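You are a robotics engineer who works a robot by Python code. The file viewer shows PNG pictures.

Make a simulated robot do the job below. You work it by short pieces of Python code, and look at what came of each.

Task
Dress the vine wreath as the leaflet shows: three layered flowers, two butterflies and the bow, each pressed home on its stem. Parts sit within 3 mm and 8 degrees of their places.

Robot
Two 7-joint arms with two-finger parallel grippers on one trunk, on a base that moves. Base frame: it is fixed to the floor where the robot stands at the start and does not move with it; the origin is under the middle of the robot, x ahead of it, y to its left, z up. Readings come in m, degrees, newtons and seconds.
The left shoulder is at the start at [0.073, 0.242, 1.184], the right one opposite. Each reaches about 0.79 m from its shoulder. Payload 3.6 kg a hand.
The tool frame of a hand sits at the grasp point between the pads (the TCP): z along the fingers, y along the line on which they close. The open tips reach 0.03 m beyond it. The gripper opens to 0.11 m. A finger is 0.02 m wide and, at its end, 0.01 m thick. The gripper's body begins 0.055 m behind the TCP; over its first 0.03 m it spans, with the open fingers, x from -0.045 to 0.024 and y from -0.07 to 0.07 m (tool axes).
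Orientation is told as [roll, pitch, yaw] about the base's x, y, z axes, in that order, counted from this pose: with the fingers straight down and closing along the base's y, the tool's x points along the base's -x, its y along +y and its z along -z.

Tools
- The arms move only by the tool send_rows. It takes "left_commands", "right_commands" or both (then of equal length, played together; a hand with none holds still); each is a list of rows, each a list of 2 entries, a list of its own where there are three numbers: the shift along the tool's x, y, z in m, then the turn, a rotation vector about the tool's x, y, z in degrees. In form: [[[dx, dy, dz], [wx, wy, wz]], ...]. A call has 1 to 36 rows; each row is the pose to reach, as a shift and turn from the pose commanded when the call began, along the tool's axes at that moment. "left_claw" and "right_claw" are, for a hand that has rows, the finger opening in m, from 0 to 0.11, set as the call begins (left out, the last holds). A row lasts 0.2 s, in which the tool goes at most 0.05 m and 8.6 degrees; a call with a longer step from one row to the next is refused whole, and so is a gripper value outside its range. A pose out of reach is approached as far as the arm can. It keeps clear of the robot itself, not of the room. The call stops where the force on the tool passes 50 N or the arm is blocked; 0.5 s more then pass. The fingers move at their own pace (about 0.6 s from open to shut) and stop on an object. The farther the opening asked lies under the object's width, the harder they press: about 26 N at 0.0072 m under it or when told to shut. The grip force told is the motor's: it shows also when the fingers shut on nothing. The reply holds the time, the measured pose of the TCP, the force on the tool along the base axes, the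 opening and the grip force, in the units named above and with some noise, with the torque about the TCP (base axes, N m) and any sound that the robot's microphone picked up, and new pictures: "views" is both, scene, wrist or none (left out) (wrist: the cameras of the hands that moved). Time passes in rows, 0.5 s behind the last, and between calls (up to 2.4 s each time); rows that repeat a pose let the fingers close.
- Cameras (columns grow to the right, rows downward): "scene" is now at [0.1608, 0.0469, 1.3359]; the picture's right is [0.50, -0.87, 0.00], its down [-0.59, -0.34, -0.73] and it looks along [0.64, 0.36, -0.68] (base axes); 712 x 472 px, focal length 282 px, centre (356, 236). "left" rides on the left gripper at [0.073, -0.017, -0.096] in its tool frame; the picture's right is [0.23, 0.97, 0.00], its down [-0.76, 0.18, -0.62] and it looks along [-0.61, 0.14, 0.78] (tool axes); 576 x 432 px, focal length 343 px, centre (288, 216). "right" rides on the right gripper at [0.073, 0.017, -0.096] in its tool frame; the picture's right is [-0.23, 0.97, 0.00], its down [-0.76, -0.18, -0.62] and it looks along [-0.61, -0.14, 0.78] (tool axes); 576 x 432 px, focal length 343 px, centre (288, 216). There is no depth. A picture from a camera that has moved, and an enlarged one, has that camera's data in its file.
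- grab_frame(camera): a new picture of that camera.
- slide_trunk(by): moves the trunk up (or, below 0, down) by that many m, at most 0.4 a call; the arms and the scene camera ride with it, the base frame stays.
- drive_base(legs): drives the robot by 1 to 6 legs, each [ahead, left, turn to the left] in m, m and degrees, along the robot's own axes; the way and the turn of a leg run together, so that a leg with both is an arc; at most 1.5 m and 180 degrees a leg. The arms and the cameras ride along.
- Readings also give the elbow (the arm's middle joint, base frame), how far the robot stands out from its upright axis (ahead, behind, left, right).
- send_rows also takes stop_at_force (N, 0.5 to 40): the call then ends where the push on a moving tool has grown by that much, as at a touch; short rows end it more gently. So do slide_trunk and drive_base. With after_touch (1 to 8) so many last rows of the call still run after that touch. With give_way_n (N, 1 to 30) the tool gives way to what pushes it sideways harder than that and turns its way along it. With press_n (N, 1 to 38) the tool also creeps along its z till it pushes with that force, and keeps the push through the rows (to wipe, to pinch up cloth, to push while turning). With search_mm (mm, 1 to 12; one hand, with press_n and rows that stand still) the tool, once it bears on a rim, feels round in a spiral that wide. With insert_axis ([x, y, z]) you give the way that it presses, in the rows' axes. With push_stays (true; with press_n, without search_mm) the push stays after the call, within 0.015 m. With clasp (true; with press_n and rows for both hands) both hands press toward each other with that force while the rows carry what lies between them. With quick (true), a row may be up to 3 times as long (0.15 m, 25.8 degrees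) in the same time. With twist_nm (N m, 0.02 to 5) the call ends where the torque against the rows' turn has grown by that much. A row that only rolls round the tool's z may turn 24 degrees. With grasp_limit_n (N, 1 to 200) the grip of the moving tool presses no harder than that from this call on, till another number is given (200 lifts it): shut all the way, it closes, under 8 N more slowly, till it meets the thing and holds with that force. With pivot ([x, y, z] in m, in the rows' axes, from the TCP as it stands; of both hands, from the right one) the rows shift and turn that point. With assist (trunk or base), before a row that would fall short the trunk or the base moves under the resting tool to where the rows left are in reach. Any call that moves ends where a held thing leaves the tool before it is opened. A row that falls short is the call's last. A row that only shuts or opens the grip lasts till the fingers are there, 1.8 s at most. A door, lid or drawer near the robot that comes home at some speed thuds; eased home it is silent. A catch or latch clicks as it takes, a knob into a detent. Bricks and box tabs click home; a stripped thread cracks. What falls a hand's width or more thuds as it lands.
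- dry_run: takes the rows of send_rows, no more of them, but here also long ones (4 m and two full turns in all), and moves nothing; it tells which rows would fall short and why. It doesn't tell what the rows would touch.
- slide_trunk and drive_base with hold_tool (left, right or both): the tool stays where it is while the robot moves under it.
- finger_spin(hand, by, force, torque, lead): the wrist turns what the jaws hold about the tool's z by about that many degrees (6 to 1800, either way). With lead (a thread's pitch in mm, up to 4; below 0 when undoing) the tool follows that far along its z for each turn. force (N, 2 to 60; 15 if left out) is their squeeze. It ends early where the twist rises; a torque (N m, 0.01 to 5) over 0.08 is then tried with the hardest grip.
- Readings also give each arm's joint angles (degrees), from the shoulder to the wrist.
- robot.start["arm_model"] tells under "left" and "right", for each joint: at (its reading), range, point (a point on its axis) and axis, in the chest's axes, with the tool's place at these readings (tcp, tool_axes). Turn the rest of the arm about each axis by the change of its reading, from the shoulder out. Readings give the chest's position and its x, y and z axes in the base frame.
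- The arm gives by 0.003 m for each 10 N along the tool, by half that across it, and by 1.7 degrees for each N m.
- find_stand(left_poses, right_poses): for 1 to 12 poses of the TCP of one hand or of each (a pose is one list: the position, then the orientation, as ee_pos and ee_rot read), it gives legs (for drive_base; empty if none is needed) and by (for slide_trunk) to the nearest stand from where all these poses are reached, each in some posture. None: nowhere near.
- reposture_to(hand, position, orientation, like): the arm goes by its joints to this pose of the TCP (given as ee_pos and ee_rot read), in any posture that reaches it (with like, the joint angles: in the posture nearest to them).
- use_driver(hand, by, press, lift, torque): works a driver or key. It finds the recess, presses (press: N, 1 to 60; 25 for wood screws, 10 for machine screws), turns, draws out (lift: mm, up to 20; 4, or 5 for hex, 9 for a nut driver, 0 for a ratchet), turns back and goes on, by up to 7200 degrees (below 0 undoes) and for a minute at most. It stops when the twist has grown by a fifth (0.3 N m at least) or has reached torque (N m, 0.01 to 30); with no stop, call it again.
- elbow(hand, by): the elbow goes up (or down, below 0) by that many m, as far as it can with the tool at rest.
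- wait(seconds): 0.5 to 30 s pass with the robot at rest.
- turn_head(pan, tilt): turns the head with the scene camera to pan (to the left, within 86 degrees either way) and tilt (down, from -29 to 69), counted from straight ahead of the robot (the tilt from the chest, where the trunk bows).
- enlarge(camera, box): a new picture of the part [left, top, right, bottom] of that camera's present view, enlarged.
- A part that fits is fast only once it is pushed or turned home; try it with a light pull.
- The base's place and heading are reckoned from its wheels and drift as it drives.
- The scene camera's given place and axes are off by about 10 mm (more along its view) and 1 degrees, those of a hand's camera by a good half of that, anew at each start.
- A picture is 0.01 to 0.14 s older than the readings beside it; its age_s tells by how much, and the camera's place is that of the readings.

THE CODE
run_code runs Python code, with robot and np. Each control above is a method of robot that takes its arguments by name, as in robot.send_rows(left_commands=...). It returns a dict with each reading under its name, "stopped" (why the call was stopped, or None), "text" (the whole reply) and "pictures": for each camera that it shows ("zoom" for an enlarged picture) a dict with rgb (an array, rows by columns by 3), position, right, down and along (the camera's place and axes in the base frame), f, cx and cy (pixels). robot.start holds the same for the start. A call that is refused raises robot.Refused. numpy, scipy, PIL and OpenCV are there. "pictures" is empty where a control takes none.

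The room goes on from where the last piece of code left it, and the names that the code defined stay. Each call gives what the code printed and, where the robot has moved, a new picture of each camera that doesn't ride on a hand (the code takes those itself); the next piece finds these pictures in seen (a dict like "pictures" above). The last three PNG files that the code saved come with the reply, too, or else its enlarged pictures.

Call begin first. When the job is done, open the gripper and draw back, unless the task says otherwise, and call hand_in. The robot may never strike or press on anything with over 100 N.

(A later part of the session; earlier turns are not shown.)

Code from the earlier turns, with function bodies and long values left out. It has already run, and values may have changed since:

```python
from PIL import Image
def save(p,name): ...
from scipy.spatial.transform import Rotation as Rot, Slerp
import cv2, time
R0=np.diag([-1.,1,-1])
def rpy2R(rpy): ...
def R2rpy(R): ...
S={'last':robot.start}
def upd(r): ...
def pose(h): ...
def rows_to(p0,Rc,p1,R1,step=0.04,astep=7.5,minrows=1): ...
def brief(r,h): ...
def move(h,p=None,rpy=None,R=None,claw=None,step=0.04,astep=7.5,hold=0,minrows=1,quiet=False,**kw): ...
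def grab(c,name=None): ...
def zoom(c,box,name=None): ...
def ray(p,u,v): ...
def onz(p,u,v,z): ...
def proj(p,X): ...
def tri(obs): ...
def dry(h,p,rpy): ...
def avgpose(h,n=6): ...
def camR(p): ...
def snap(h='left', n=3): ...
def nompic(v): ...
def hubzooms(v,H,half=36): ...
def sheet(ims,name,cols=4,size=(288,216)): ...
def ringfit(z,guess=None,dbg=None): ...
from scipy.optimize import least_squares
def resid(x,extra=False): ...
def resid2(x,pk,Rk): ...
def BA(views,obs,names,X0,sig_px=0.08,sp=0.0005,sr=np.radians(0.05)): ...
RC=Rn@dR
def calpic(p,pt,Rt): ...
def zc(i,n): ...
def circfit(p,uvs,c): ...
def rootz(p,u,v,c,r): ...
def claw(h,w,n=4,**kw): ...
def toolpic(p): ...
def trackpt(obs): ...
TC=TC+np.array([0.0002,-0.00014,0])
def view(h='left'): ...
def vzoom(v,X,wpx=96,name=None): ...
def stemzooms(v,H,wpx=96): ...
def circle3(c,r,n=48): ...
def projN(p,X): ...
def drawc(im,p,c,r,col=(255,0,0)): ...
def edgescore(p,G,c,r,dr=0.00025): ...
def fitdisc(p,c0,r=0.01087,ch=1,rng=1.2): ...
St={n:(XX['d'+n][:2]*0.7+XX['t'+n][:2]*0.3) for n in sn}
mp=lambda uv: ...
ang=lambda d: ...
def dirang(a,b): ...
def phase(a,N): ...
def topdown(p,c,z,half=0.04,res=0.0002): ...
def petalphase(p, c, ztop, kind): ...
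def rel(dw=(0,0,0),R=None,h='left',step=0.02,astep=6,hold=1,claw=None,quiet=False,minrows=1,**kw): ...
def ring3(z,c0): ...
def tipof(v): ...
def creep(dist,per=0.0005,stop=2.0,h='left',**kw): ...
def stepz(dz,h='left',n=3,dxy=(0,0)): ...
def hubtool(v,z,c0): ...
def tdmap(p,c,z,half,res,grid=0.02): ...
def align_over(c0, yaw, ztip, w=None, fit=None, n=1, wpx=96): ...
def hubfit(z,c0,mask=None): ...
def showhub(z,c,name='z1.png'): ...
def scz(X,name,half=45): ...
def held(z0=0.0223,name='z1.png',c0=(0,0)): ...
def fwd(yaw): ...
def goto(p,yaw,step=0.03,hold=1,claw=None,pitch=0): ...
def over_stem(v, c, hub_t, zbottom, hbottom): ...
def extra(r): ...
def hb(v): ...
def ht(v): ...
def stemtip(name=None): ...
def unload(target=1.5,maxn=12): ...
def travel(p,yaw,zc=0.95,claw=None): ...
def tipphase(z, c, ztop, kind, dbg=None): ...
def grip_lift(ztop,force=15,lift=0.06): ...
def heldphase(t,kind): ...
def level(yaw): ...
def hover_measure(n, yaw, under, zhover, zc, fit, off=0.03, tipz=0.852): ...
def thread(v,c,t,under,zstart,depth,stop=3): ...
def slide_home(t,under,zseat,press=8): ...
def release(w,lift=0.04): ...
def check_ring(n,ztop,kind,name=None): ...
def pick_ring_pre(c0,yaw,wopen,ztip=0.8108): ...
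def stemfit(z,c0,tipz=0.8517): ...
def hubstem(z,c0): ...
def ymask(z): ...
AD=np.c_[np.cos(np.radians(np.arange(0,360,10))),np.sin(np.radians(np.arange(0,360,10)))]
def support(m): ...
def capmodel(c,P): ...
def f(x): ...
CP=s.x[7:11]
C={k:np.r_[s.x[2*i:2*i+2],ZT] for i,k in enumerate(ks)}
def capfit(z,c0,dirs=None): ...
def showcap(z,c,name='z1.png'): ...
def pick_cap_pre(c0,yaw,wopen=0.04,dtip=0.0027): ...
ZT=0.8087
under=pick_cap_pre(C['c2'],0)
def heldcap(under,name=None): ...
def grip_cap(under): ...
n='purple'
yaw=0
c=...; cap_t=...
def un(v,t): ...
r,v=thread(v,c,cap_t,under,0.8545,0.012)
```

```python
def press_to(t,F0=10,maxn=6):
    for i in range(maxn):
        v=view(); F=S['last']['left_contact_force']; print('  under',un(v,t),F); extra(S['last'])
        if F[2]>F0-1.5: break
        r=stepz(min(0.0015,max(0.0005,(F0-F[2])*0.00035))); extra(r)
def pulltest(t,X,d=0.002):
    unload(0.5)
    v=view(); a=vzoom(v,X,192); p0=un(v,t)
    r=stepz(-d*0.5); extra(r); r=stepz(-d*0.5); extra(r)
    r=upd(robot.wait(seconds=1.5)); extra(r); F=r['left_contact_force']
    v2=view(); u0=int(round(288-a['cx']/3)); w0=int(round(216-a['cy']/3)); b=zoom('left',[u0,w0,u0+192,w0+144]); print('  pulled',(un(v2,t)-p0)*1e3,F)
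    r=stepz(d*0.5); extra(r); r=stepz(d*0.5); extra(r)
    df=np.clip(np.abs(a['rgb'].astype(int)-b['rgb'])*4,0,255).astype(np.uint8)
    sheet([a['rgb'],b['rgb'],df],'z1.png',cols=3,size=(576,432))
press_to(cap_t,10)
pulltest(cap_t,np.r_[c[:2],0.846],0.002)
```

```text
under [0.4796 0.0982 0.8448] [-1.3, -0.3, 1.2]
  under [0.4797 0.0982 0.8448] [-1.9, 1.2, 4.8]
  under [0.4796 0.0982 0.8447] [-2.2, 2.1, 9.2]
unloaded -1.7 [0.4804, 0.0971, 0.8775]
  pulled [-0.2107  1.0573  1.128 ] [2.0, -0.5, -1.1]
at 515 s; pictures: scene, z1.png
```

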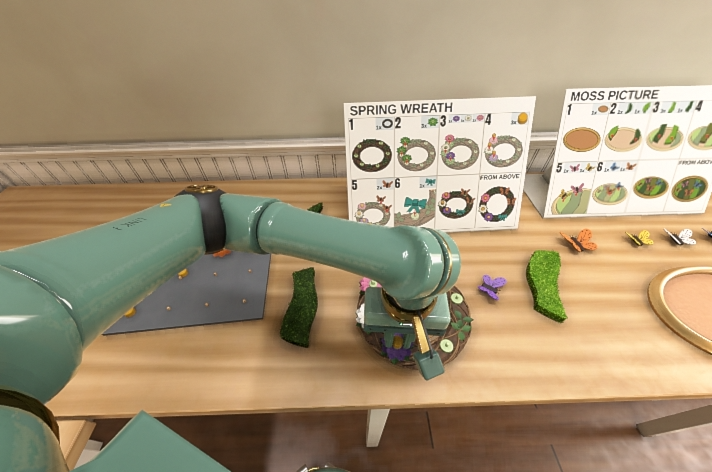

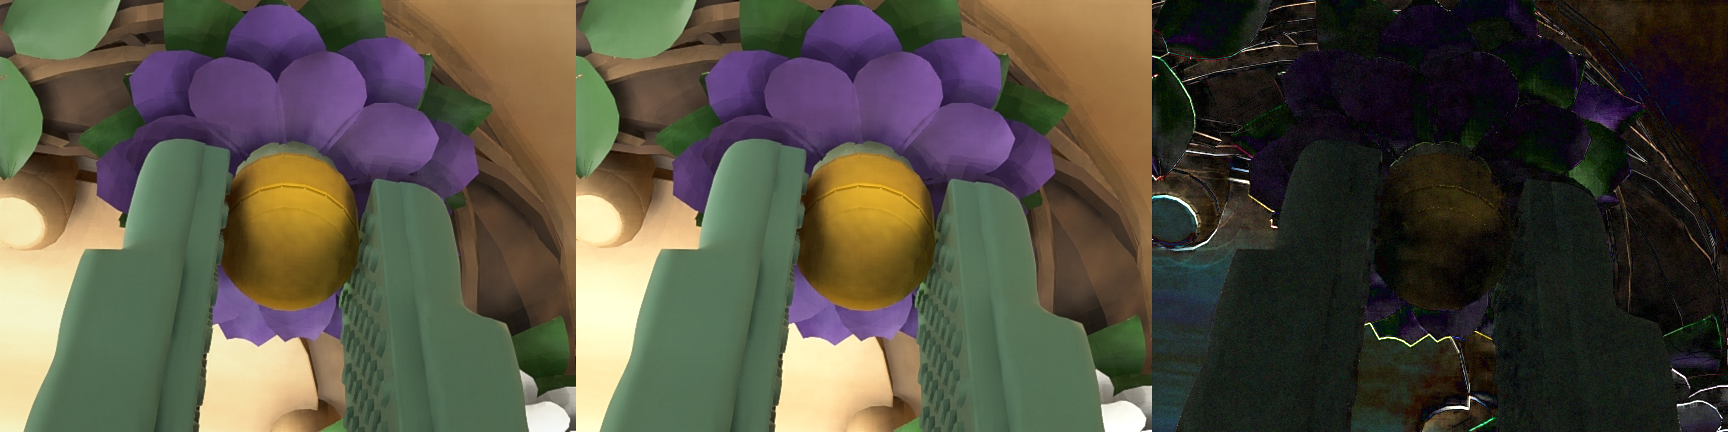

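```python
def settle():
    for i in range(6):
        r=upd(robot.wait(seconds=0.8)); F=r['left_contact_force'][2]
        if F>1.0: break
        r=stepz(0.0005); extra(r)
    print('settled',F)
settle()
release(0.032)
v=view(); zA=vzoom(v,np.r_[St[n],0.846],192)
under=pick_cap_pre(C['c1'],0); print(under); save(zA,'z2.png')
```

```text
settled 3.5
unloaded 1.7 [0.4801, 0.0986, 0.8763]
left pos [0.4792, 0.0992, 0.9183] rot [0.0, 0.0, -0.1] F [0.2, -0.6, 0.1] M [0.01, 0.01, 0.01] w 0.0317 ff 0.0 stopped None t 526.3
left pos [0.4972, 0.3002, 0.9494] rot [0.0, 0.1, -0.2] F [0.8, 0.4, 0.9] M [0.02, -0.01, 0.0] w 0.04 ff 0.0 stopped None t 529.8
   j [70.0, 69.4, -72.3, 144.1, 114.4, -113.2, 130.6] elbow [0.4862, 0.5874, 1.1309] chest [0.1673, 0.1497, 1.1913]
left pos [0.52, 0.6177, 0.8842] rot [-0.1, 0.1, -0.2] F [-0.6, -0.8, 0.5] M [0.01, -0.02, -0.03] w 0.04 ff 0.1 stopped None t 533.9
   j [59.8, 114.6, -89.8, 115.2, 106.0, -60.7, 37.6] elbow [0.302, 0.6754, 1.2537] chest [0.1671, 0.1497, 1.1911]
seen [0.5198 0.6176 0.8087] 1.968926265276254 [-0.0374  0.087  -0.0567]
left pos [0.5193, 0.6183, 0.8626] rot [0.0, 0.1, -0.1] F [-0.4, -0.1, -0.7] M [0.0, 0.0, -0.03] w 0.04 ff 0.0 stopped None t 535.5
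seen [0.5199 0.6187 0.8087] 1.9208563311114646 [-0.0106  0.1105 -0.0901]
corr [1.4362 0.7272 0.    ]
left pos [0.52, 0.6191, 0.8603] rot [-0.1, 0.1, -0.2] F [0.1, 0.1, -0.2] M [-0.01, 0.01, 0.0] w 0.04 ff 0.1 stopped None t 536.5
left pos [0.5206, 0.619, 0.8411] rot [-0.1, 0.1, -0.1] F [1.5, -0.2, 0.6] M [-0.02, 0.0, 0.03] w 0.04 ff 0.0 stopped None t 539.9
tip [0.5206 0.6179 0.8112] [0.1, -0.7, 0.3]
cap in tool [ 0.7756  0.1747 32.4915] 1.96063443895425
0.03263050018627908
at 540 s; pictures: scene, z1.png, z3.png, z2.png
```

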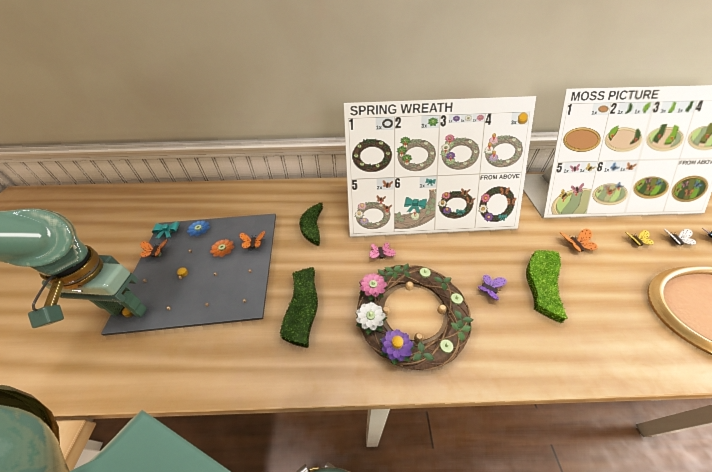

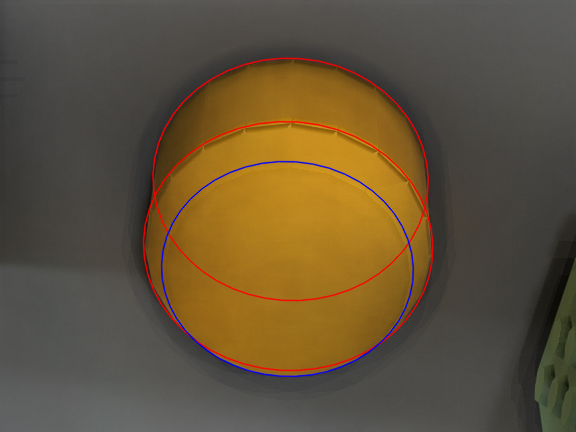

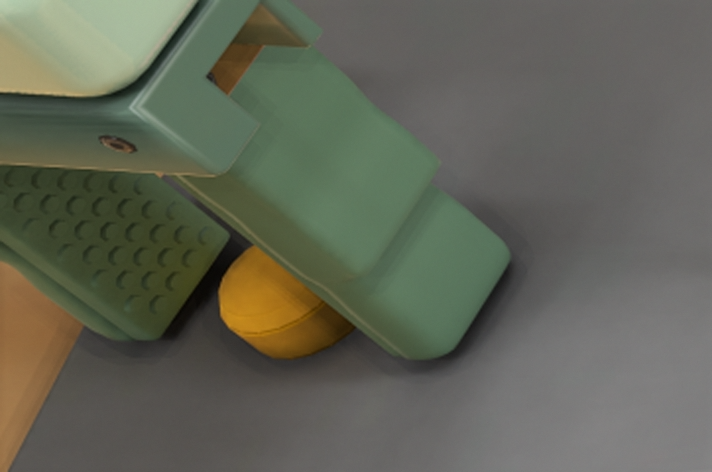

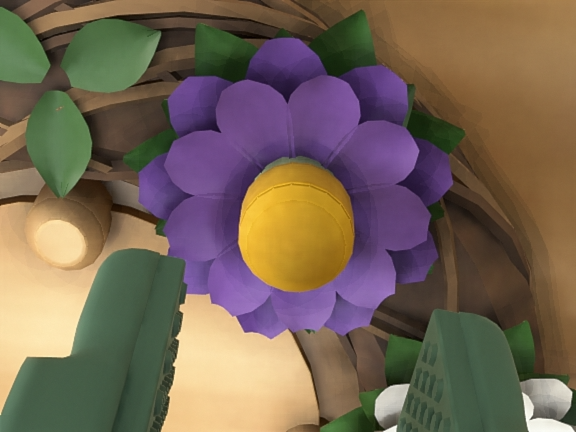

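```python
def travel(p,yaw,zc=0.95,claw=None):
    p0,_=pose('left')
    if p0[2]<zc-0.01: move('left',[p0[0],p0[1],zc],step=0.02,quiet=True)
    y0=R2rpy(pose('left')[1])[2]
    if (p0[1]-0.33)*(p[1]-0.33)<0:
        r=goto([max(0.57,(p0[0]+p[0])/2),0.33,zc],(yaw+y0)/2,hold=0,claw=claw); extra(r)
    for i in range(3):
        r=goto(np.r_[p[:2],max(zc,p[2])],yaw,claw=claw); extra(r)
        if np.linalg.norm(np.array(r['left_ee_pos'])[:2]-p[:2])<0.008: break
    else: raise RuntimeError('fell short')
    if p[2]<zc: r=goto(p,yaw,step=0.02); extra(r)
    return r
cap_t=grip_cap(under)
n='white'; yaw=0
if 0.015<S['last']['left_grip_width']<0.021:
    v,c,sco=hover_measure(n,yaw,under,0.862,0.8435,hubstem,off=0.02)
    cap_t,s_=heldcap(under); print(cap_t,s_); cap_t[1]=0
    if sco>0.5 and s_>1.5:
        St[n]=c[:2].copy()
        r,v=thread(v,c,cap_t,under,0.8545,0.013)
        print(heldcap(under,'z2.png')); scz(np.r_[c[:2],0.846],'z3.png',30)
```

```text
left pos [0.5212, 0.6162, 0.8418] rot [-0.1, 0.3, 0.0] F [0.4, 0.0, 0.4] M [0.01, 0.0, -0.03] w 0.0179 ff 24.3 stopped None t 544.3
gripped (array([0.0011, 0.    , 0.0326]), np.float64(1.917715178631667))
left pos [0.5208, 0.6178, 0.9124] rot [-0.1, 0.4, -0.1] F [-0.2, -0.3, 0.1] M [0.02, 0.01, -0.01] w 0.0179 ff 23.6 stopped None t 547.3
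held [ 1.0964 -0.077  32.6305] 1.972527114873094
left pos [0.57, 0.3292, 0.9483] rot [0.1, -0.1, 0.1] F [-0.1, 0.3, 0.4] M [-0.02, -0.03, 0.01] w 0.0179 ff 23.8 stopped None t 551.1
   j [60.6, 71.5, -58.5, 130.4, 116.4, -115.0, 114.1] elbow [0.4723, 0.5995, 1.1263] chest [0.1673, 0.1494, 1.1916]
left pos [0.5506, 0.144, 0.9504] rot [0.0, -0.1, 0.1] F [-0.2, 0.3, -0.6] M [-0.03, 0.03, -0.02] w 0.0179 ff 23.7 stopped None t 553.1
   j [75.2, 35.3, -72.6, 117.2, 119.7, -127.0, 143.2] elbow [0.5641, 0.4249, 1.0892] chest [0.1673, 0.1497, 1.1914]
left pos [0.5507, 0.1424, 0.8922] rot [0.1, -0.1, 0.1] F [-0.2, -0.2, -0.3] M [0.01, 0.0, 0.02] w 0.0179 ff 23.9 stopped None t 554.1
   j [65.2, 34.3, -71.6, 114.4, 107.8, -123.8, 137.4] elbow [0.545, 0.4294, 1.0517] chest [0.1682, 0.1489, 1.1917]
  hub [0.5297 0.1454 0.8435] 1.15 stem [0.5296 0.1454 0.8435] 1.73
stem seen [0.5296 0.1454 0.8435] 1.0 map [0.5297 0.1433] pose [0.5503 0.1428 0.8931] [ 0.1199 -0.1165  0.0617]
[ 0.0012 -0.0002  0.0326] 1.8782974862851745
move [-19.5797   2.5164  -5.92  ]
left pos [0.5307, 0.1456, 0.8872] rot [0.1, -0.1, 0.1] F [0.1, 0.1, -0.8] M [0.02, 0.0, 0.0] w 0.0179 ff 24.1 stopped None t 556.9
left pos [0.531, 0.1448, 0.8762] rot [0.1, -0.1, 0.1] F [-0.4, 0.4, 2.1] M [0.05, 0.03, -0.02] w 0.0179 ff 23.4 stopped stopped in row 26 (left hand): the force on the tool changed by as much as was asked; the commanded pose now lies on the row's line, as far along as the tool got t 562.6
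   >> ['heard: snap', "stopped in row 26 (left hand): the force on the tool changed by as much as was asked; the commanded pose now lies on the row's line, as far along as the tool got"]
underside [0.5289 0.1448 0.8439] [1.4, 0.5, 0.8]
(array([ 0.0012, -0.0001,  0.0326]), np.float64(1.9744016204833201))
at 563 s; pictures: scene, z1.png, z2.png, z3.png
```

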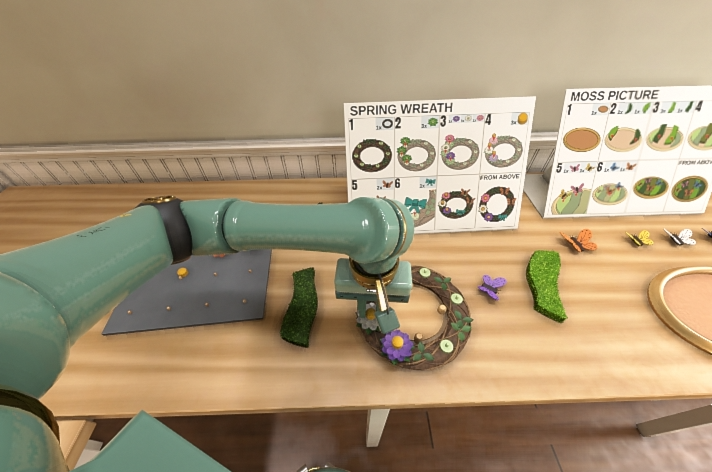

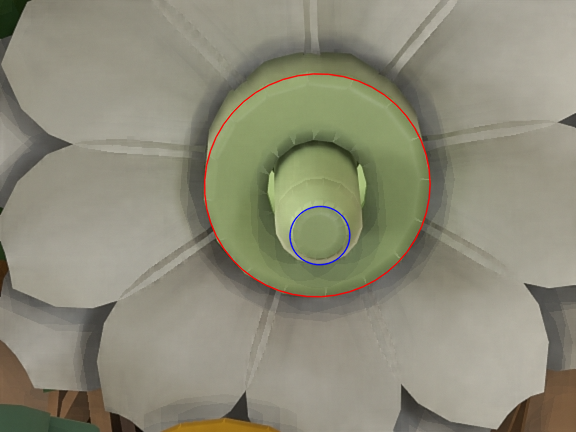

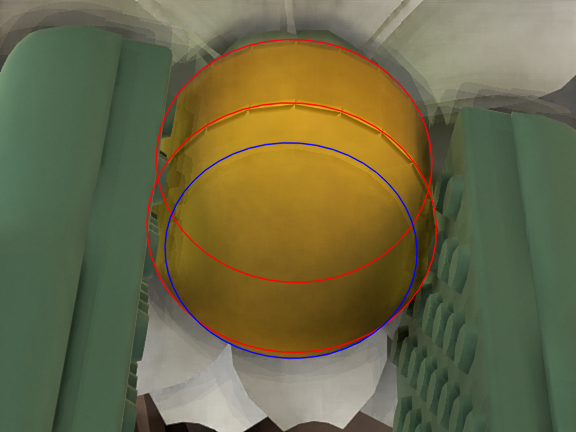

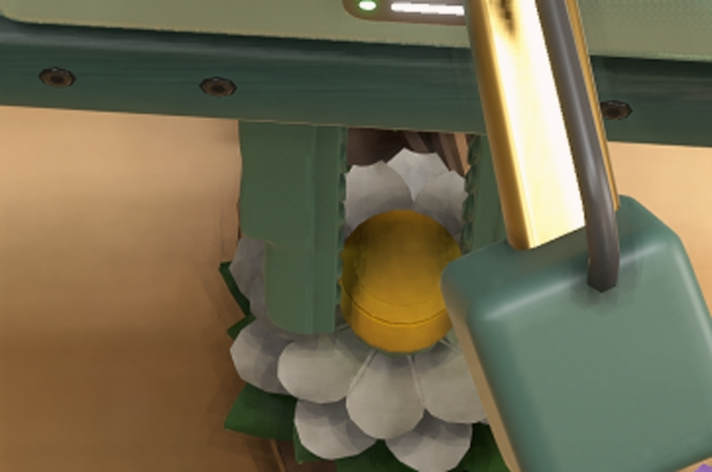

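```python
press_to(cap_t,10)
release(0.032)
v=view(); zA=vzoom(v,np.r_[St[n],0.846],192)
under=pick_cap_pre(C['c3'],0); print(under); save(zA,'z2.png')
```

```text
under [0.5287 0.1448 0.8439] [1.5, 1.6, 0.8]
  under [0.5288 0.1448 0.8439] [-0.2, 1.4, 4.3]
  under [0.5287 0.1448 0.8439] [0.1, 2.6, 8.9]
unloaded 1.7 [0.5306, 0.1446, 0.8762]
left pos [0.5301, 0.1459, 0.9159] rot [0.1, 0.0, 0.1] F [0.3, 0.0, 0.5] M [0.0, -0.01, -0.03] w 0.0315 ff 0.1 stopped None t 572.2
left pos [0.5734, 0.3305, 0.9513] rot [0.0, 0.1, -0.2] F [-0.1, -0.2, -0.4] M [0.04, -0.02, -0.03] w 0.0398 ff 0.0 stopped None t 575.4
   j [61.6, 72.0, -59.7, 129.6, 116.3, -113.8, 112.5] elbow [0.47, 0.6027, 1.133] chest [0.1661, 0.148, 1.1936]
left pos [0.6178, 0.5589, 0.9488] rot [0.0, 0.2, -0.2] F [-0.4, -0.3, -0.4] M [0.0, 0.0, -0.01] w 0.0398 ff 0.2 stopped None t 577.6
   j [52.0, 102.1, -61.2, 108.5, 117.9, -84.9, 53.4] elbow [0.3639, 0.6688, 1.2262] chest [0.1662, 0.1478, 1.1936]
left pos [0.6166, 0.5562, 0.885] rot [0.0, -0.3, 0.4] F [0.3, 1.0, 0.1] M [-0.02, -0.01, 0.01] w 0.0398 ff 0.1 stopped None t 579.0
   j [48.0, 97.3, -66.9, 105.4, 108.7, -73.6, 51.4] elbow [0.3798, 0.663, 1.2076] chest [0.166, 0.148, 1.1936]
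seen [0.6165 0.5578 0.8087] 1.95613538256219 [ 0.0092 -0.2628  0.3986]
left pos [0.6156, 0.5602, 0.8625] rot [0.0, 0.4, -0.1] F [-0.1, -0.5, 0.0] M [0.02, 0.0, -0.03] w 0.0398 ff 0.2 stopped None t 580.3
seen [0.6171 0.5584 0.8087] 1.9442497603954139 [ 0.0034  0.3304 -0.1112]
corr [ 1.0881 -0.8849  0.    ]
left pos [0.6185, 0.5601, 0.8611] rot [0.0, 0.4, -0.1] F [-0.9, 0.2, 0.2] M [-0.01, 0.01, -0.02] w 0.0398 ff 0.1 stopped None t 581.3
left pos [0.6179, 0.558, 0.8428] rot [0.0, 0.4, -0.1] F [-0.2, 0.6, 0.3] M [0.02, -0.04, 0.0] w 0.0398 ff 0.1 stopped None t 584.5
tip [0.6177 0.5581 0.8122] [0.3, -0.3, 0.1]
cap in tool [-0.363   0.3662 33.5362] 1.8977224302422981
0.032978736076602067
at 585 s; pictures: scene, z1.png, z3.png, z2.png
```

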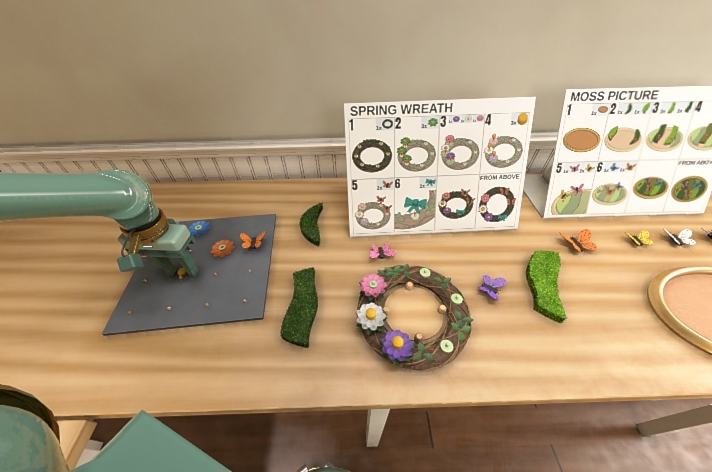

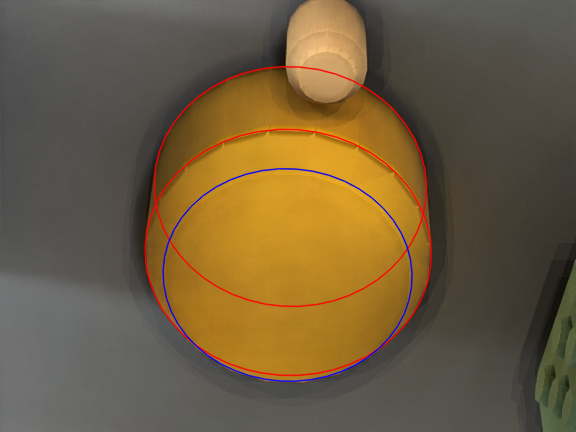

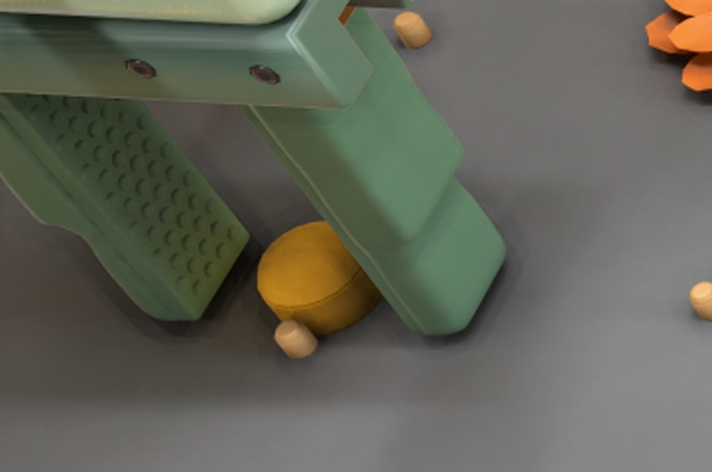

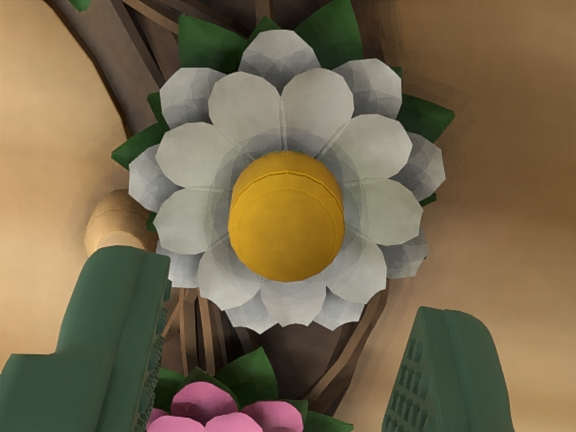

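```python
cap_t=grip_cap(under)
n='pink'; yaw=0
if 0.015<S['last']['left_grip_width']<0.021:
    v,c,sco=hover_measure(n,yaw,under,0.862,0.8435,hubstem,off=0.02)
    cap_t,s_=heldcap(under); print(cap_t,s_); cap_t[1]=0
    if sco>0.5 and s_>1.5:
        St[n]=c[:2].copy()
        r,v=thread(v,c,cap_t,under,0.8545,0.014)
        print(heldcap(under,'z2.png')); scz(np.r_[c[:2],0.846],'z3.png',30)
```

```text
left pos [0.6177, 0.5578, 0.8429] rot [0.1, 0.5, -0.1] F [-0.8, 0.5, 0.4] M [0.01, 0.0, -0.03] w 0.0177 ff 25.1 stopped None t 588.9
gripped (array([0.0001, 0.0002, 0.033 ]), np.float64(1.8133024233459651))
left pos [0.6182, 0.5578, 0.9116] rot [0.1, 0.5, -0.1] F [0.2, -0.1, -0.3] M [0.01, 0.01, 0.04] w 0.0177 ff 26.1 stopped None t 591.6
held [ 0.2173 -0.0501 32.9787] 1.9309064946151806
left pos [0.6174, 0.3305, 0.95] rot [-0.2, -0.2, 0.1] F [0.4, -0.3, 0.1] M [0.0, -0.02, 0.01] w 0.0172 ff 25.5 stopped None t 594.5
   j [60.8, 67.7, -55.7, 119.9, 117.4, -117.5, 107.5] elbow [0.484, 0.5877, 1.1203] chest [0.1662, 0.1479, 1.1936]
left pos [0.6171, 0.1434, 0.9505] rot [0.1, -0.2, 0.0] F [-0.1, -0.6, -0.4] M [0.02, 0.01, 0.03] w 0.0172 ff 25.6 stopped None t 596.4
   j [75.3, 34.5, -69.3, 104.1, 117.8, -126.6, 129.9] elbow [0.5629, 0.4246, 1.0943] chest [0.167, 0.1498, 1.1917]
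left pos [0.6176, 0.1407, 0.8934] rot [0.0, 0.2, -0.1] F [0.1, -0.4, 0.1] M [-0.02, 0.01, -0.02] w 0.0172 ff 25.1 stopped None t 597.7
   j [67.6, 33.3, -68.6, 101.0, 107.3, -121.0, 123.3] elbow [0.548, 0.4222, 1.0582] chest [0.167, 0.1493, 1.1917]
  hub [0.5956 0.1424 0.8435] 1.3 stem [0.5959 0.1429 0.8435] 1.84
stem seen [0.5959 0.1429 0.8435] 1.0 map [0.5971 0.1423] pose [0.6164 0.1414 0.8948] [ 0.1838 -0.1481 -0.0891]
[ 0.0003 -0.0001  0.033 ] 1.8971555060299068
move [-20.2664   1.315   -7.333 ]
left pos [0.5969, 0.1446, 0.8883] rot [0.2, -0.1, -0.1] F [0.1, 0.4, -0.5] M [-0.05, -0.02, 0.0] w 0.0172 ff 24.9 stopped None t 600.5
left pos [0.5964, 0.1426, 0.8759] rot [0.2, -0.1, -0.1] F [-0.2, -0.2, 2.9] M [0.03, 0.07, -0.03] w 0.0172 ff 25.3 stopped stopped in row 25 (left hand): the force on the tool changed by as much as was asked; the commanded pose now lies on the row's line, as far along as the tool got t 606.0
   >> ['heard: snap', "stopped in row 25 (left hand): the force on the tool changed by as much as was asked; the commanded pose now lies on the row's line, as far along as the tool got"]
underside [0.5955 0.143  0.8437] [0.0, -0.7, 2.0]
(array([ 0.0002, -0.0001,  0.033 ]), np.float64(1.897796498872154))
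at 606 s; pictures: scene, z1.png, z2.png, z3.png
```

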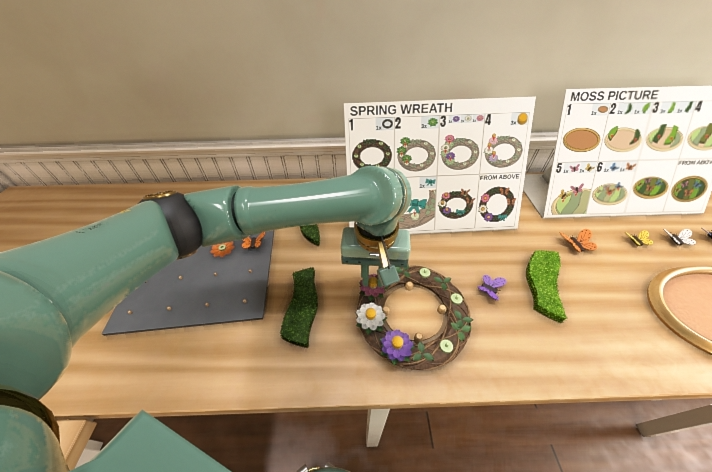

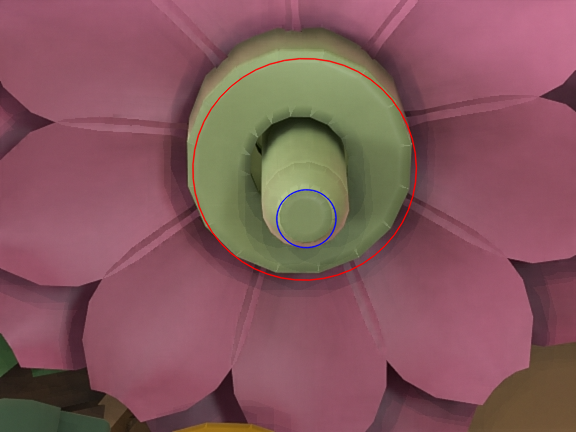

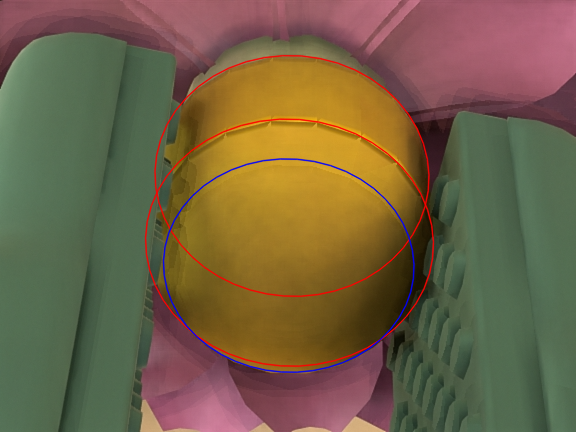

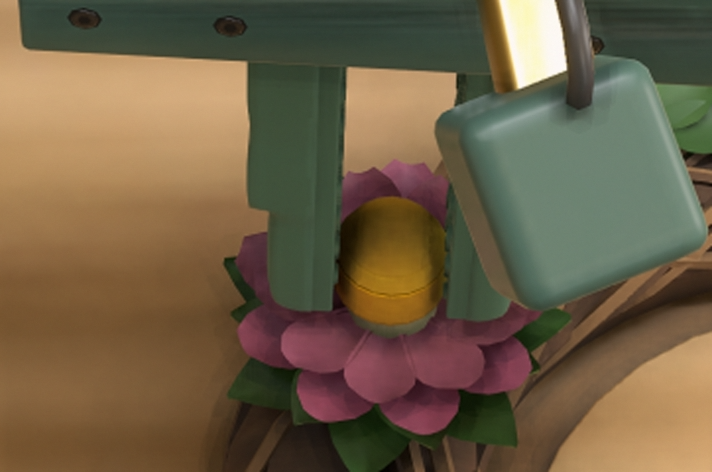

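```python
press_to(cap_t,10)
release(0.032)
B0=np.array([0.695,0.427,0.825]); bv=[]
for yw,off,zt in [(10,0.0,0.90),(10,0.06,0.885),(10,-0.04,0.905),(-80,0.05,0.885),(-80,0.0,0.90),(-170,0.05,0.885)]:
    pp=np.r_[B0[:2],zt]-off*fwd(yw)
    t=dry('left',pp,[0,0,yw]); print(t)
    if 'every row' not in t and len(bv)>0: continue
    travel(pp,yw,claw=0.11,zc=0.95 if not bv else 0.905); v=view(); v['z']=vzoom(v,B0,192); bv.append(v)
sheet([v['z']['rgb'] for v in bv],'z1.png',cols=3,size=(576,432))
```

```text
under [0.5955 0.143  0.8437] [-0.8, 0.2, 2.2]
  under [0.5955 0.143  0.8437] [-0.6, 0.4, 3.7]
  under [0.5955 0.143  0.8436] [-1.2, 1.0, 7.0]
  under [0.5955 0.143  0.8436] [-1.0, 1.9, 9.7]
unloaded 1.7 [0.5964, 0.1426, 0.8759]
left pos [0.5954, 0.1428, 0.9163] rot [0.2, -0.1, 0.0] F [0.4, 0.9, -0.8] M [-0.02, -0.02, -0.02] w 0.0325 ff 0.0 stopped None t 616.6
every row is in reach
left pos [0.6455, 0.332, 0.9495] rot [-0.4, 0.0, 5.1] F [0.3, 0.3, -0.3] M [0.03, -0.06, -0.01] w 0.1099 ff 0.1 stopped None t 619.2
   j [63.8, 65.6, -57.8, 113.4, 116.9, -116.9, 108.2] elbow [0.4923, 0.5784, 1.12] chest [0.1677, 0.1499, 1.1932]
left pos [0.6938, 0.4255, 0.9505] rot [0.3, -0.1, 9.9] F [-0.8, -1.0, -0.2] M [-0.01, -0.02, 0.04] w 0.1099 ff 0.1 stopped None t 620.5
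   j [61.1, 72.9, -53.9, 100.5, 116.6, -112.6, 91.4] elbow [0.4691, 0.6052, 1.135] chest [0.1677, 0.1497, 1.1931]
left pos [0.6968, 0.4266, 0.9007] rot [-0.2, 0.1, 9.9] F [0.1, 0.2, 0.3] M [0.0, 0.0, 0.03] w 0.1099 ff 0.1 stopped None t 621.7
   j [54.9, 71.2, -54.4, 97.3, 108.9, -103.4, 85.4] elbow [0.4678, 0.5999, 1.1203] chest [0.1677, 0.15, 1.1932]
every row is in reach
left pos [0.6361, 0.4156, 0.9042] rot [0.4, -0.1, 9.9] F [0.0, -0.7, 1.2] M [0.01, 0.02, -0.03] w 0.1099 ff 0.0 stopped None t 623.6
   j [50.9, 78.6, -55.6, 113.3, 107.6, -99.2, 93.9] elbow [0.446, 0.6271, 1.139] chest [0.1676, 0.1499, 1.1932]
left pos [0.634, 0.416, 0.8857] rot [0.0, -0.1, 10.0] F [0.0, -0.1, 0.7] M [-0.01, -0.02, 0.05] w 0.1099 ff 0.0 stopped None t 624.3
   j [48.6, 78.0, -56.2, 112.0, 104.4, -95.3, 91.8] elbow [0.4419, 0.6263, 1.1372] chest [0.1676, 0.1498, 1.1932]
every row is in reach
left pos [0.7347, 0.4359, 0.9041] rot [-0.1, 0.4, 10.5] F [-0.1, -0.4, -0.6] M [0.03, 0.0, -0.01] w 0.1099 ff 0.0 stopped None t 626.7
   j [58.6, 65.8, -53.2, 85.6, 109.7, -107.8, 80.4] elbow [0.4867, 0.5802, 1.1075] chest [0.1675, 0.15, 1.1932]
every row is in reach
left pos [0.6865, 0.4764, 0.9073] rot [0.2, 0.2, -80.0] F [-0.4, -0.2, 0.6] M [-0.01, 0.01, 0.02] w 0.1099 ff 0.1 stopped None t 630.7
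   j [45.3, 77.5, -45.4, 97.7, 110.2, -101.1, -11.5] elbow [0.4436, 0.6245, 1.1329] chest [0.1677, 0.15, 1.1932]
left pos [0.6854, 0.4742, 0.8833] rot [0.0, -0.4, -79.9] F [-0.3, 0.6, 0.8] M [-0.04, -0.01, -0.04] w 0.1099 ff 0.0 stopped None t 631.7
   j [42.7, 76.5, -45.9, 96.5, 107.3, -96.7, -13.8] elbow [0.4422, 0.6239, 1.13] chest [0.1677, 0.1499, 1.1932]
every row is in reach
left pos [0.6948, 0.4269, 0.9048] rot [-0.3, 0.0, -80.0] F [-0.1, -0.6, 1.2] M [-0.01, -0.01, -0.01] w 0.1099 ff 0.0 stopped None t 633.9
   j [50.0, 69.8, -47.0, 97.6, 109.6, -108.1, -2.8] elbow [0.4673, 0.5996, 1.109] chest [0.1676, 0.1502, 1.1932]
left pos [0.6961, 0.4276, 0.9004] rot [-0.3, 0.0, -80.1] F [0.0, 0.3, 0.1] M [0.04, 0.0, -0.03] w 0.1099 ff 0.1 stopped None t 634.4
   j [49.5, 69.6, -47.0, 97.1, 108.9, -107.2, -3.6] elbow [0.4643, 0.6, 1.1097] chest [0.1678, 0.1499, 1.1931]
every row is in reach
left pos [0.7432, 0.4355, 0.9047] rot [0.3, 0.0, -170.2] F [0.5, 0.0, -0.6] M [0.01, -0.03, -0.05] w 0.1099 ff 0.0 stopped None t 638.3
   j [50.3, 60.4, -37.8, 83.8, 107.0, -117.1, -98.2] elbow [0.4854, 0.5674, 1.0775] chest [0.1673, 0.1494, 1.1914]
left pos [0.7446, 0.4352, 0.8841] rot [-0.3, 0.1, -170.1] F [0.0, 0.4, 0.2] M [0.01, 0.0, 0.01] w 0.1099 ff 0.1 stopped None t 639.1
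   j [48.6, 59.1, -37.8, 82.2, 103.8, -114.4, -100.3] elbow [0.4822, 0.5657, 1.0707] chest [0.1671, 0.1493, 1.1914]
at 640 s; pictures: scene, z1.png
```

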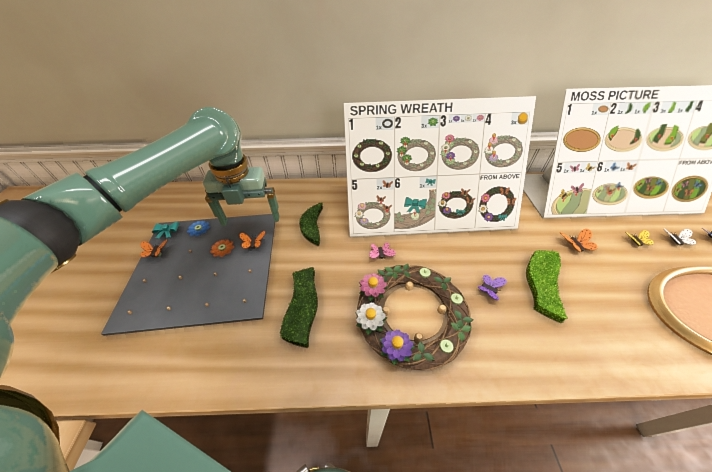

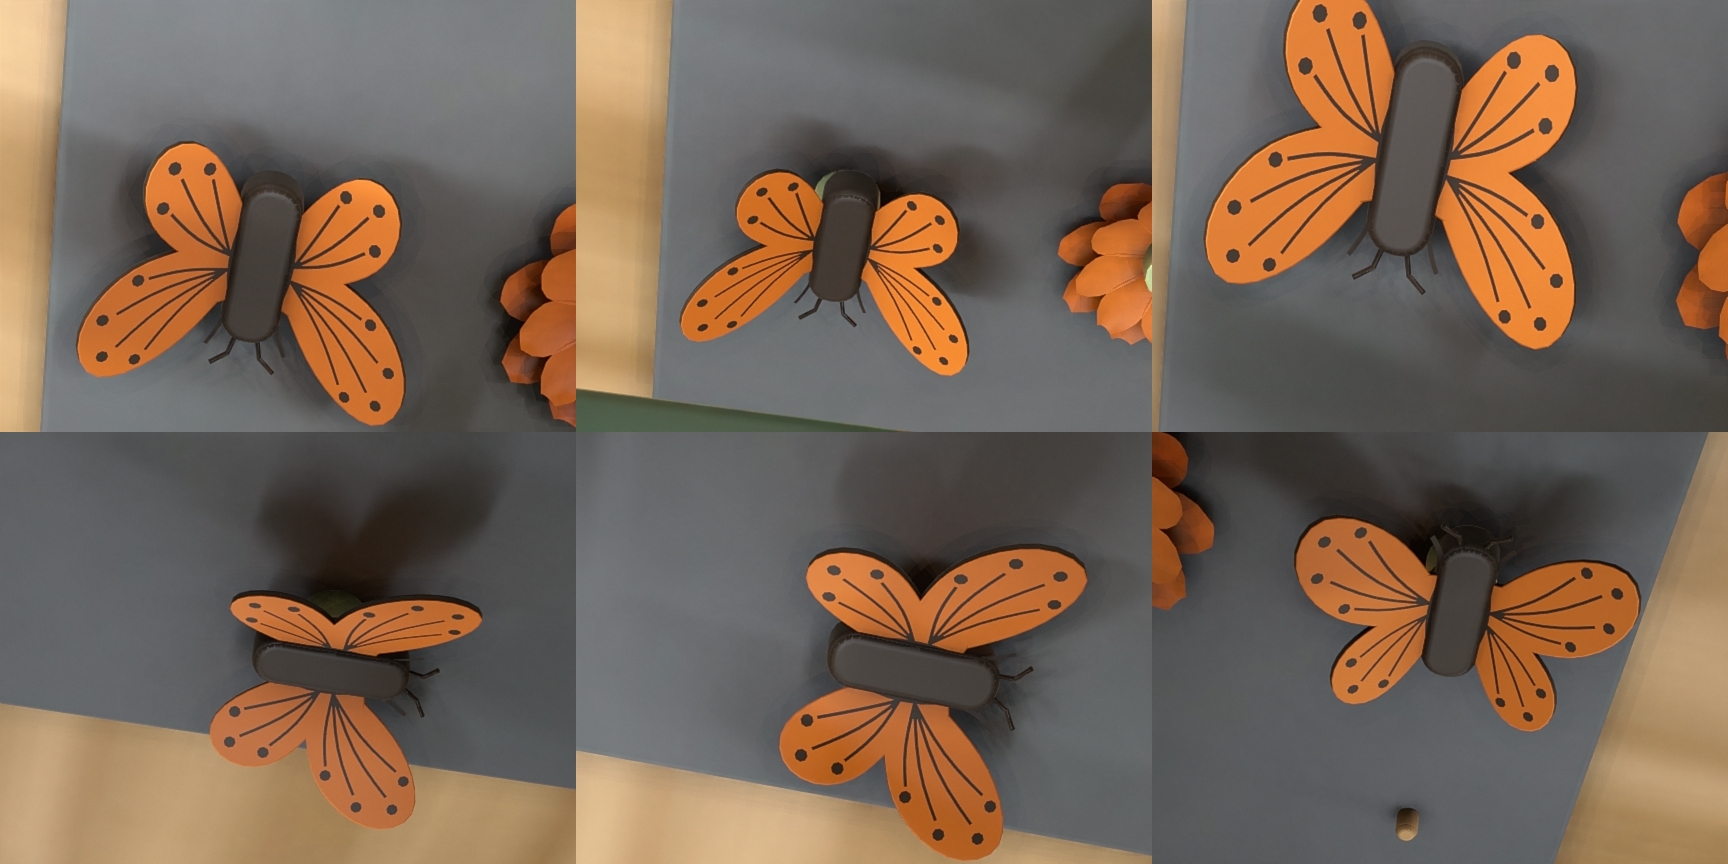

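```python
dn=['LF1','LF2','LF3','LF4','LH1','LH2','LH3','RF1','RF2','RF3','RF4','RH1','RH2','RH3']
pk={0:[(370,325),(388,373),(375,406),(343,397),(375,251),(379,211),(346,197),(138,280),(102,320),(101,356),(134,359),(163,208),(175,168),(210,169)],
1:[(936,300),(953,339),(943,361),(917,350),(938,248),(939,219),(911,206),(733,271),(702,303),(703,328),(732,324),(753,219),(762,191),(794,187)],
2:[(1539,221),(1556,281),(1539,324),(1504,317),(1545,126),(1552,73),(1513,60),(1275,159),(1234,207),(1233,256),(1269,264),(1305,65),(1319,13),(1359,20)],
3:[None]*7+[(325,775),(356,807),(391,809),(403,781),(262,752),(229,741),(234,711)],
4:[(961,579),(1015,563),(1060,576),(1054,604),(877,574),(833,570),(828,597),(904,797),(938,835),(977,838),(989,806),(837,768),(801,755),(807,720)],
5:[(1344,609),(1317,578),(1324,541),(1361,532),(1351,663),(1353,689),None,(1570,647),(1609,628),None,(1587,573),(1540,693),(1528,717),None]}
def dots(z):
    im=cv2.GaussianBlur(z['rgb'],(0,0),0.7).astype(float); R_,G_,B_=im[...,0],im[...,1],im[...,2]
    o=((R_-B_>45)&(R_>G_*1.3)).astype(np.uint8)
    n,lab,st,cen=cv2.connectedComponentsWithStats(1-o,connectivity=4)
    k=(z['f']/1030)**2
    return np.array([cen[i]+0.5 for i in range(1,n) if 15*k<st[i,4]<330*k and st[i,4]>0.45*st[i,2]*st[i,3]]).reshape(-1,2)
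bobs=[];X0={}
for j,nm in enumerate(dn):
    ob=[]
    for i in pk:
        if pk[i][j] is None: continue
        uv=np.array([pk[i][j][0]%576,pk[i][j][1]%432],float); D_=dots(bv[i]['z']); d=np.linalg.norm(D_-uv,axis=1)
        if d.min()<4:
            uv=D_[d.argmin()]; z=bv[i]['z']; ob.append((z,*uv)); bobs.append((i,nm,(uv[0]-z['cx'])/z['f'],(uv[1]-z['cy'])/z['f']))
    X0[nm]=tri(ob)[0]
def BA2(vs,ob,X0,sig_px=0.1,sp=0.0005,sr=np.radians(0.04)):
    nms=list(X0);nn=len(nms)
    def f(x):
        X=x[:3*nn].reshape(-1,3);D=x[3*nn:].reshape(-1,6);out=[]
        Rs=[Rot.from_rotvec(D[i,3:]).as_matrix()@v['Rm'] for i,v in enumerate(vs)]
        for i,n,a,b in ob:
            q=(Rs[i]@RC).T@(X[nms.index(n)]-(vs[i]['pm']+D[i,:3]+Rs[i]@TC)); out+=list((q[:2]/q[2]-[a,b])*343.4/sig_px)
        return np.r_[out,(D[:,:3]/sp).ravel(),(D[:,3:]/sr).ravel()]
    s=least_squares(f,np.r_[np.array([X0[n] for n in nms]).ravel(),np.zeros(6*len(vs))],x_scale=1e-3,loss='soft_l1',f_scale=2)
    print('px rms',np.sqrt(np.mean(s.fun[:2*len(ob)]**2))*sig_px,len(ob))
    D=s.x[3*nn:].reshape(-1,6)
    for v,d in zip(vs,D):
        v['pb']=v['pm']+d[:3]; v['Rb']=Rot.from_rotvec(d[3:]).as_matrix()@v['Rm']
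        if isinstance(v.get('z'),dict) and 'rgb' in v['z']: v['z']=calpic(v['z'],v['pb'],v['Rb'])
    return dict(zip(nms,s.x[:3*nn].reshape(-1,3)))
XB=BA2(bv,bobs,X0)
Lp=np.array([XB[n] for n in dn[:7]]);Rp=np.array([XB[n] for n in dn[7:]])
ey=(Lp-Rp).sum(0); ey/=np.linalg.norm(ey); print('ey',ey,'heading',ang(ey[:2])-90)
mid=(Lp+Rp)/2; hd=ang(ey[:2])-90; Rb=Rot.from_euler('z',hd,degrees=True).as_matrix()
ant=tri([(bv[0]['z'],271,373),(bv[2]['z'],1423-1152,292),(bv[4]['z'],1032-576,669-432),(bv[3]['z'],438,671-432)]); print('antL',ant)
ant2=tri([(bv[0]['z'],210,362),(bv[2]['z'],1353-1152,277),(bv[4]['z'],1012-576,729-432),(bv[3]['z'],422,716-432)]); print('antR',ant2)
O=np.r_[mid[:,:2].mean(0),ZT]
for n in dn: print(n,(Rb.T@(XB[n]-O))*1e3)
print('ant',Rb.T@(ant[0]-O)*1e3,Rb.T@(ant2[0]-O)*1e3,O)
```

```text
px rms 0.025915761770401724 70
ey [-0.176   0.9844 -0.0003] heading 10.135934798716562
antL (array([0.7225, 0.4349, 0.8274]), [array([ 0.5, -0.1]), array([-0.5,  0.5]), array([-0.4,  0.3]), array([-0. , -0.2])])
antR (array([0.7244, 0.4235, 0.8276]), [array([-0.2, -0.4]), array([ 0.6, -0.1]), array([0.2, 0.4]), array([0.2, 0. ])])
LF1 [ 2.0794 20.1862 24.6642]
LF2 [ 9.3355 25.1264 27.2983]
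LF3 [16.6056 24.6343 27.0525]
LF4 [17.7308 19.2063 24.1065]
LH1 [-10.7718  17.7334  23.3442]
LH2 [-17.4865  16.7317  22.7837]
LH3 [-17.4931  11.3015  19.922 ]
RF1 [  2.0879 -20.1862  24.6627]
RF2 [  9.3398 -25.1257  27.2809]
RF3 [ 16.5926 -24.6326  27.0429]
RF4 [ 17.7189 -19.2085  24.1465]
RH1 [-10.7678 -17.7297  23.3546]
RH2 [-17.4788 -16.736   22.8161]
RH3 [-17.4927 -11.3013  19.94  ]
ant [18.6169  5.6979 18.7304] [18.4931 -5.8959 18.9443] [0.7051 0.426  0.8087]
at 640 s; pictures: none, as the robot has not moved
```

```python
def stadium(xc,L,W,z,n=24):
    a=np.linspace(-np.pi/2,np.pi/2,n); r=W/2
    A=np.c_[xc+L/2-r+r*np.cos(a),r*np.sin(a)];B=np.c_[xc-L/2+r-r*np.cos(a),-r*np.sin(a)]
    P=np.r_[A,B]; return np.c_[P,np.full(len(P),z)]
def toW(P,O,hd): return O+np.array(P)@Rot.from_euler('z',hd,degrees=True).as_matrix().T
def drawP(im,p,Q,col=(0,255,0),closed=True):
    q=projN(p,Q)-0.5; cv2.polylines(im,[np.round(q*16).astype(np.int32)],closed,col,1,cv2.LINE_AA,4)
# body ends from the two side views and the end views
def rectB(p,O,hd,z,half=0.032,res=0.0001):
    n=int(2*half/res); g=(np.arange(n)+0.5)*res-half
    Yy,Xx=np.meshgrid(-g,-g); Q=toW(np.c_[Xx.ravel(),Yy.ravel(),np.full(n*n,z)],O,hd)
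    q=(projN(p,Q)-0.5).astype(np.float32)
    im=cv2.remap(p['rgb'],q[:,0].reshape(n,n),q[:,1].reshape(n,n),cv2.INTER_CUBIC)
    im=(255*(im/255.)**0.6).astype(np.uint8)
    for t in np.arange(-0.03,0.031,0.005):
        k=int(round((half-t)/res))
        for t2 in np.arange(-0.03,0.031,0.005): cv2.circle(im,(int(round((half-t2)/res)),k),1,(0,255,0) if abs(t)>1e-6 and abs(t2)>1e-6 else (0,0,255),-1)
    return im
sheet([rectB(v['z'],O,hd,0.0205) for v in bv],'z1.png',cols=3,size=(640,640))
```

```text
at 640 s; pictures: z1.png
```

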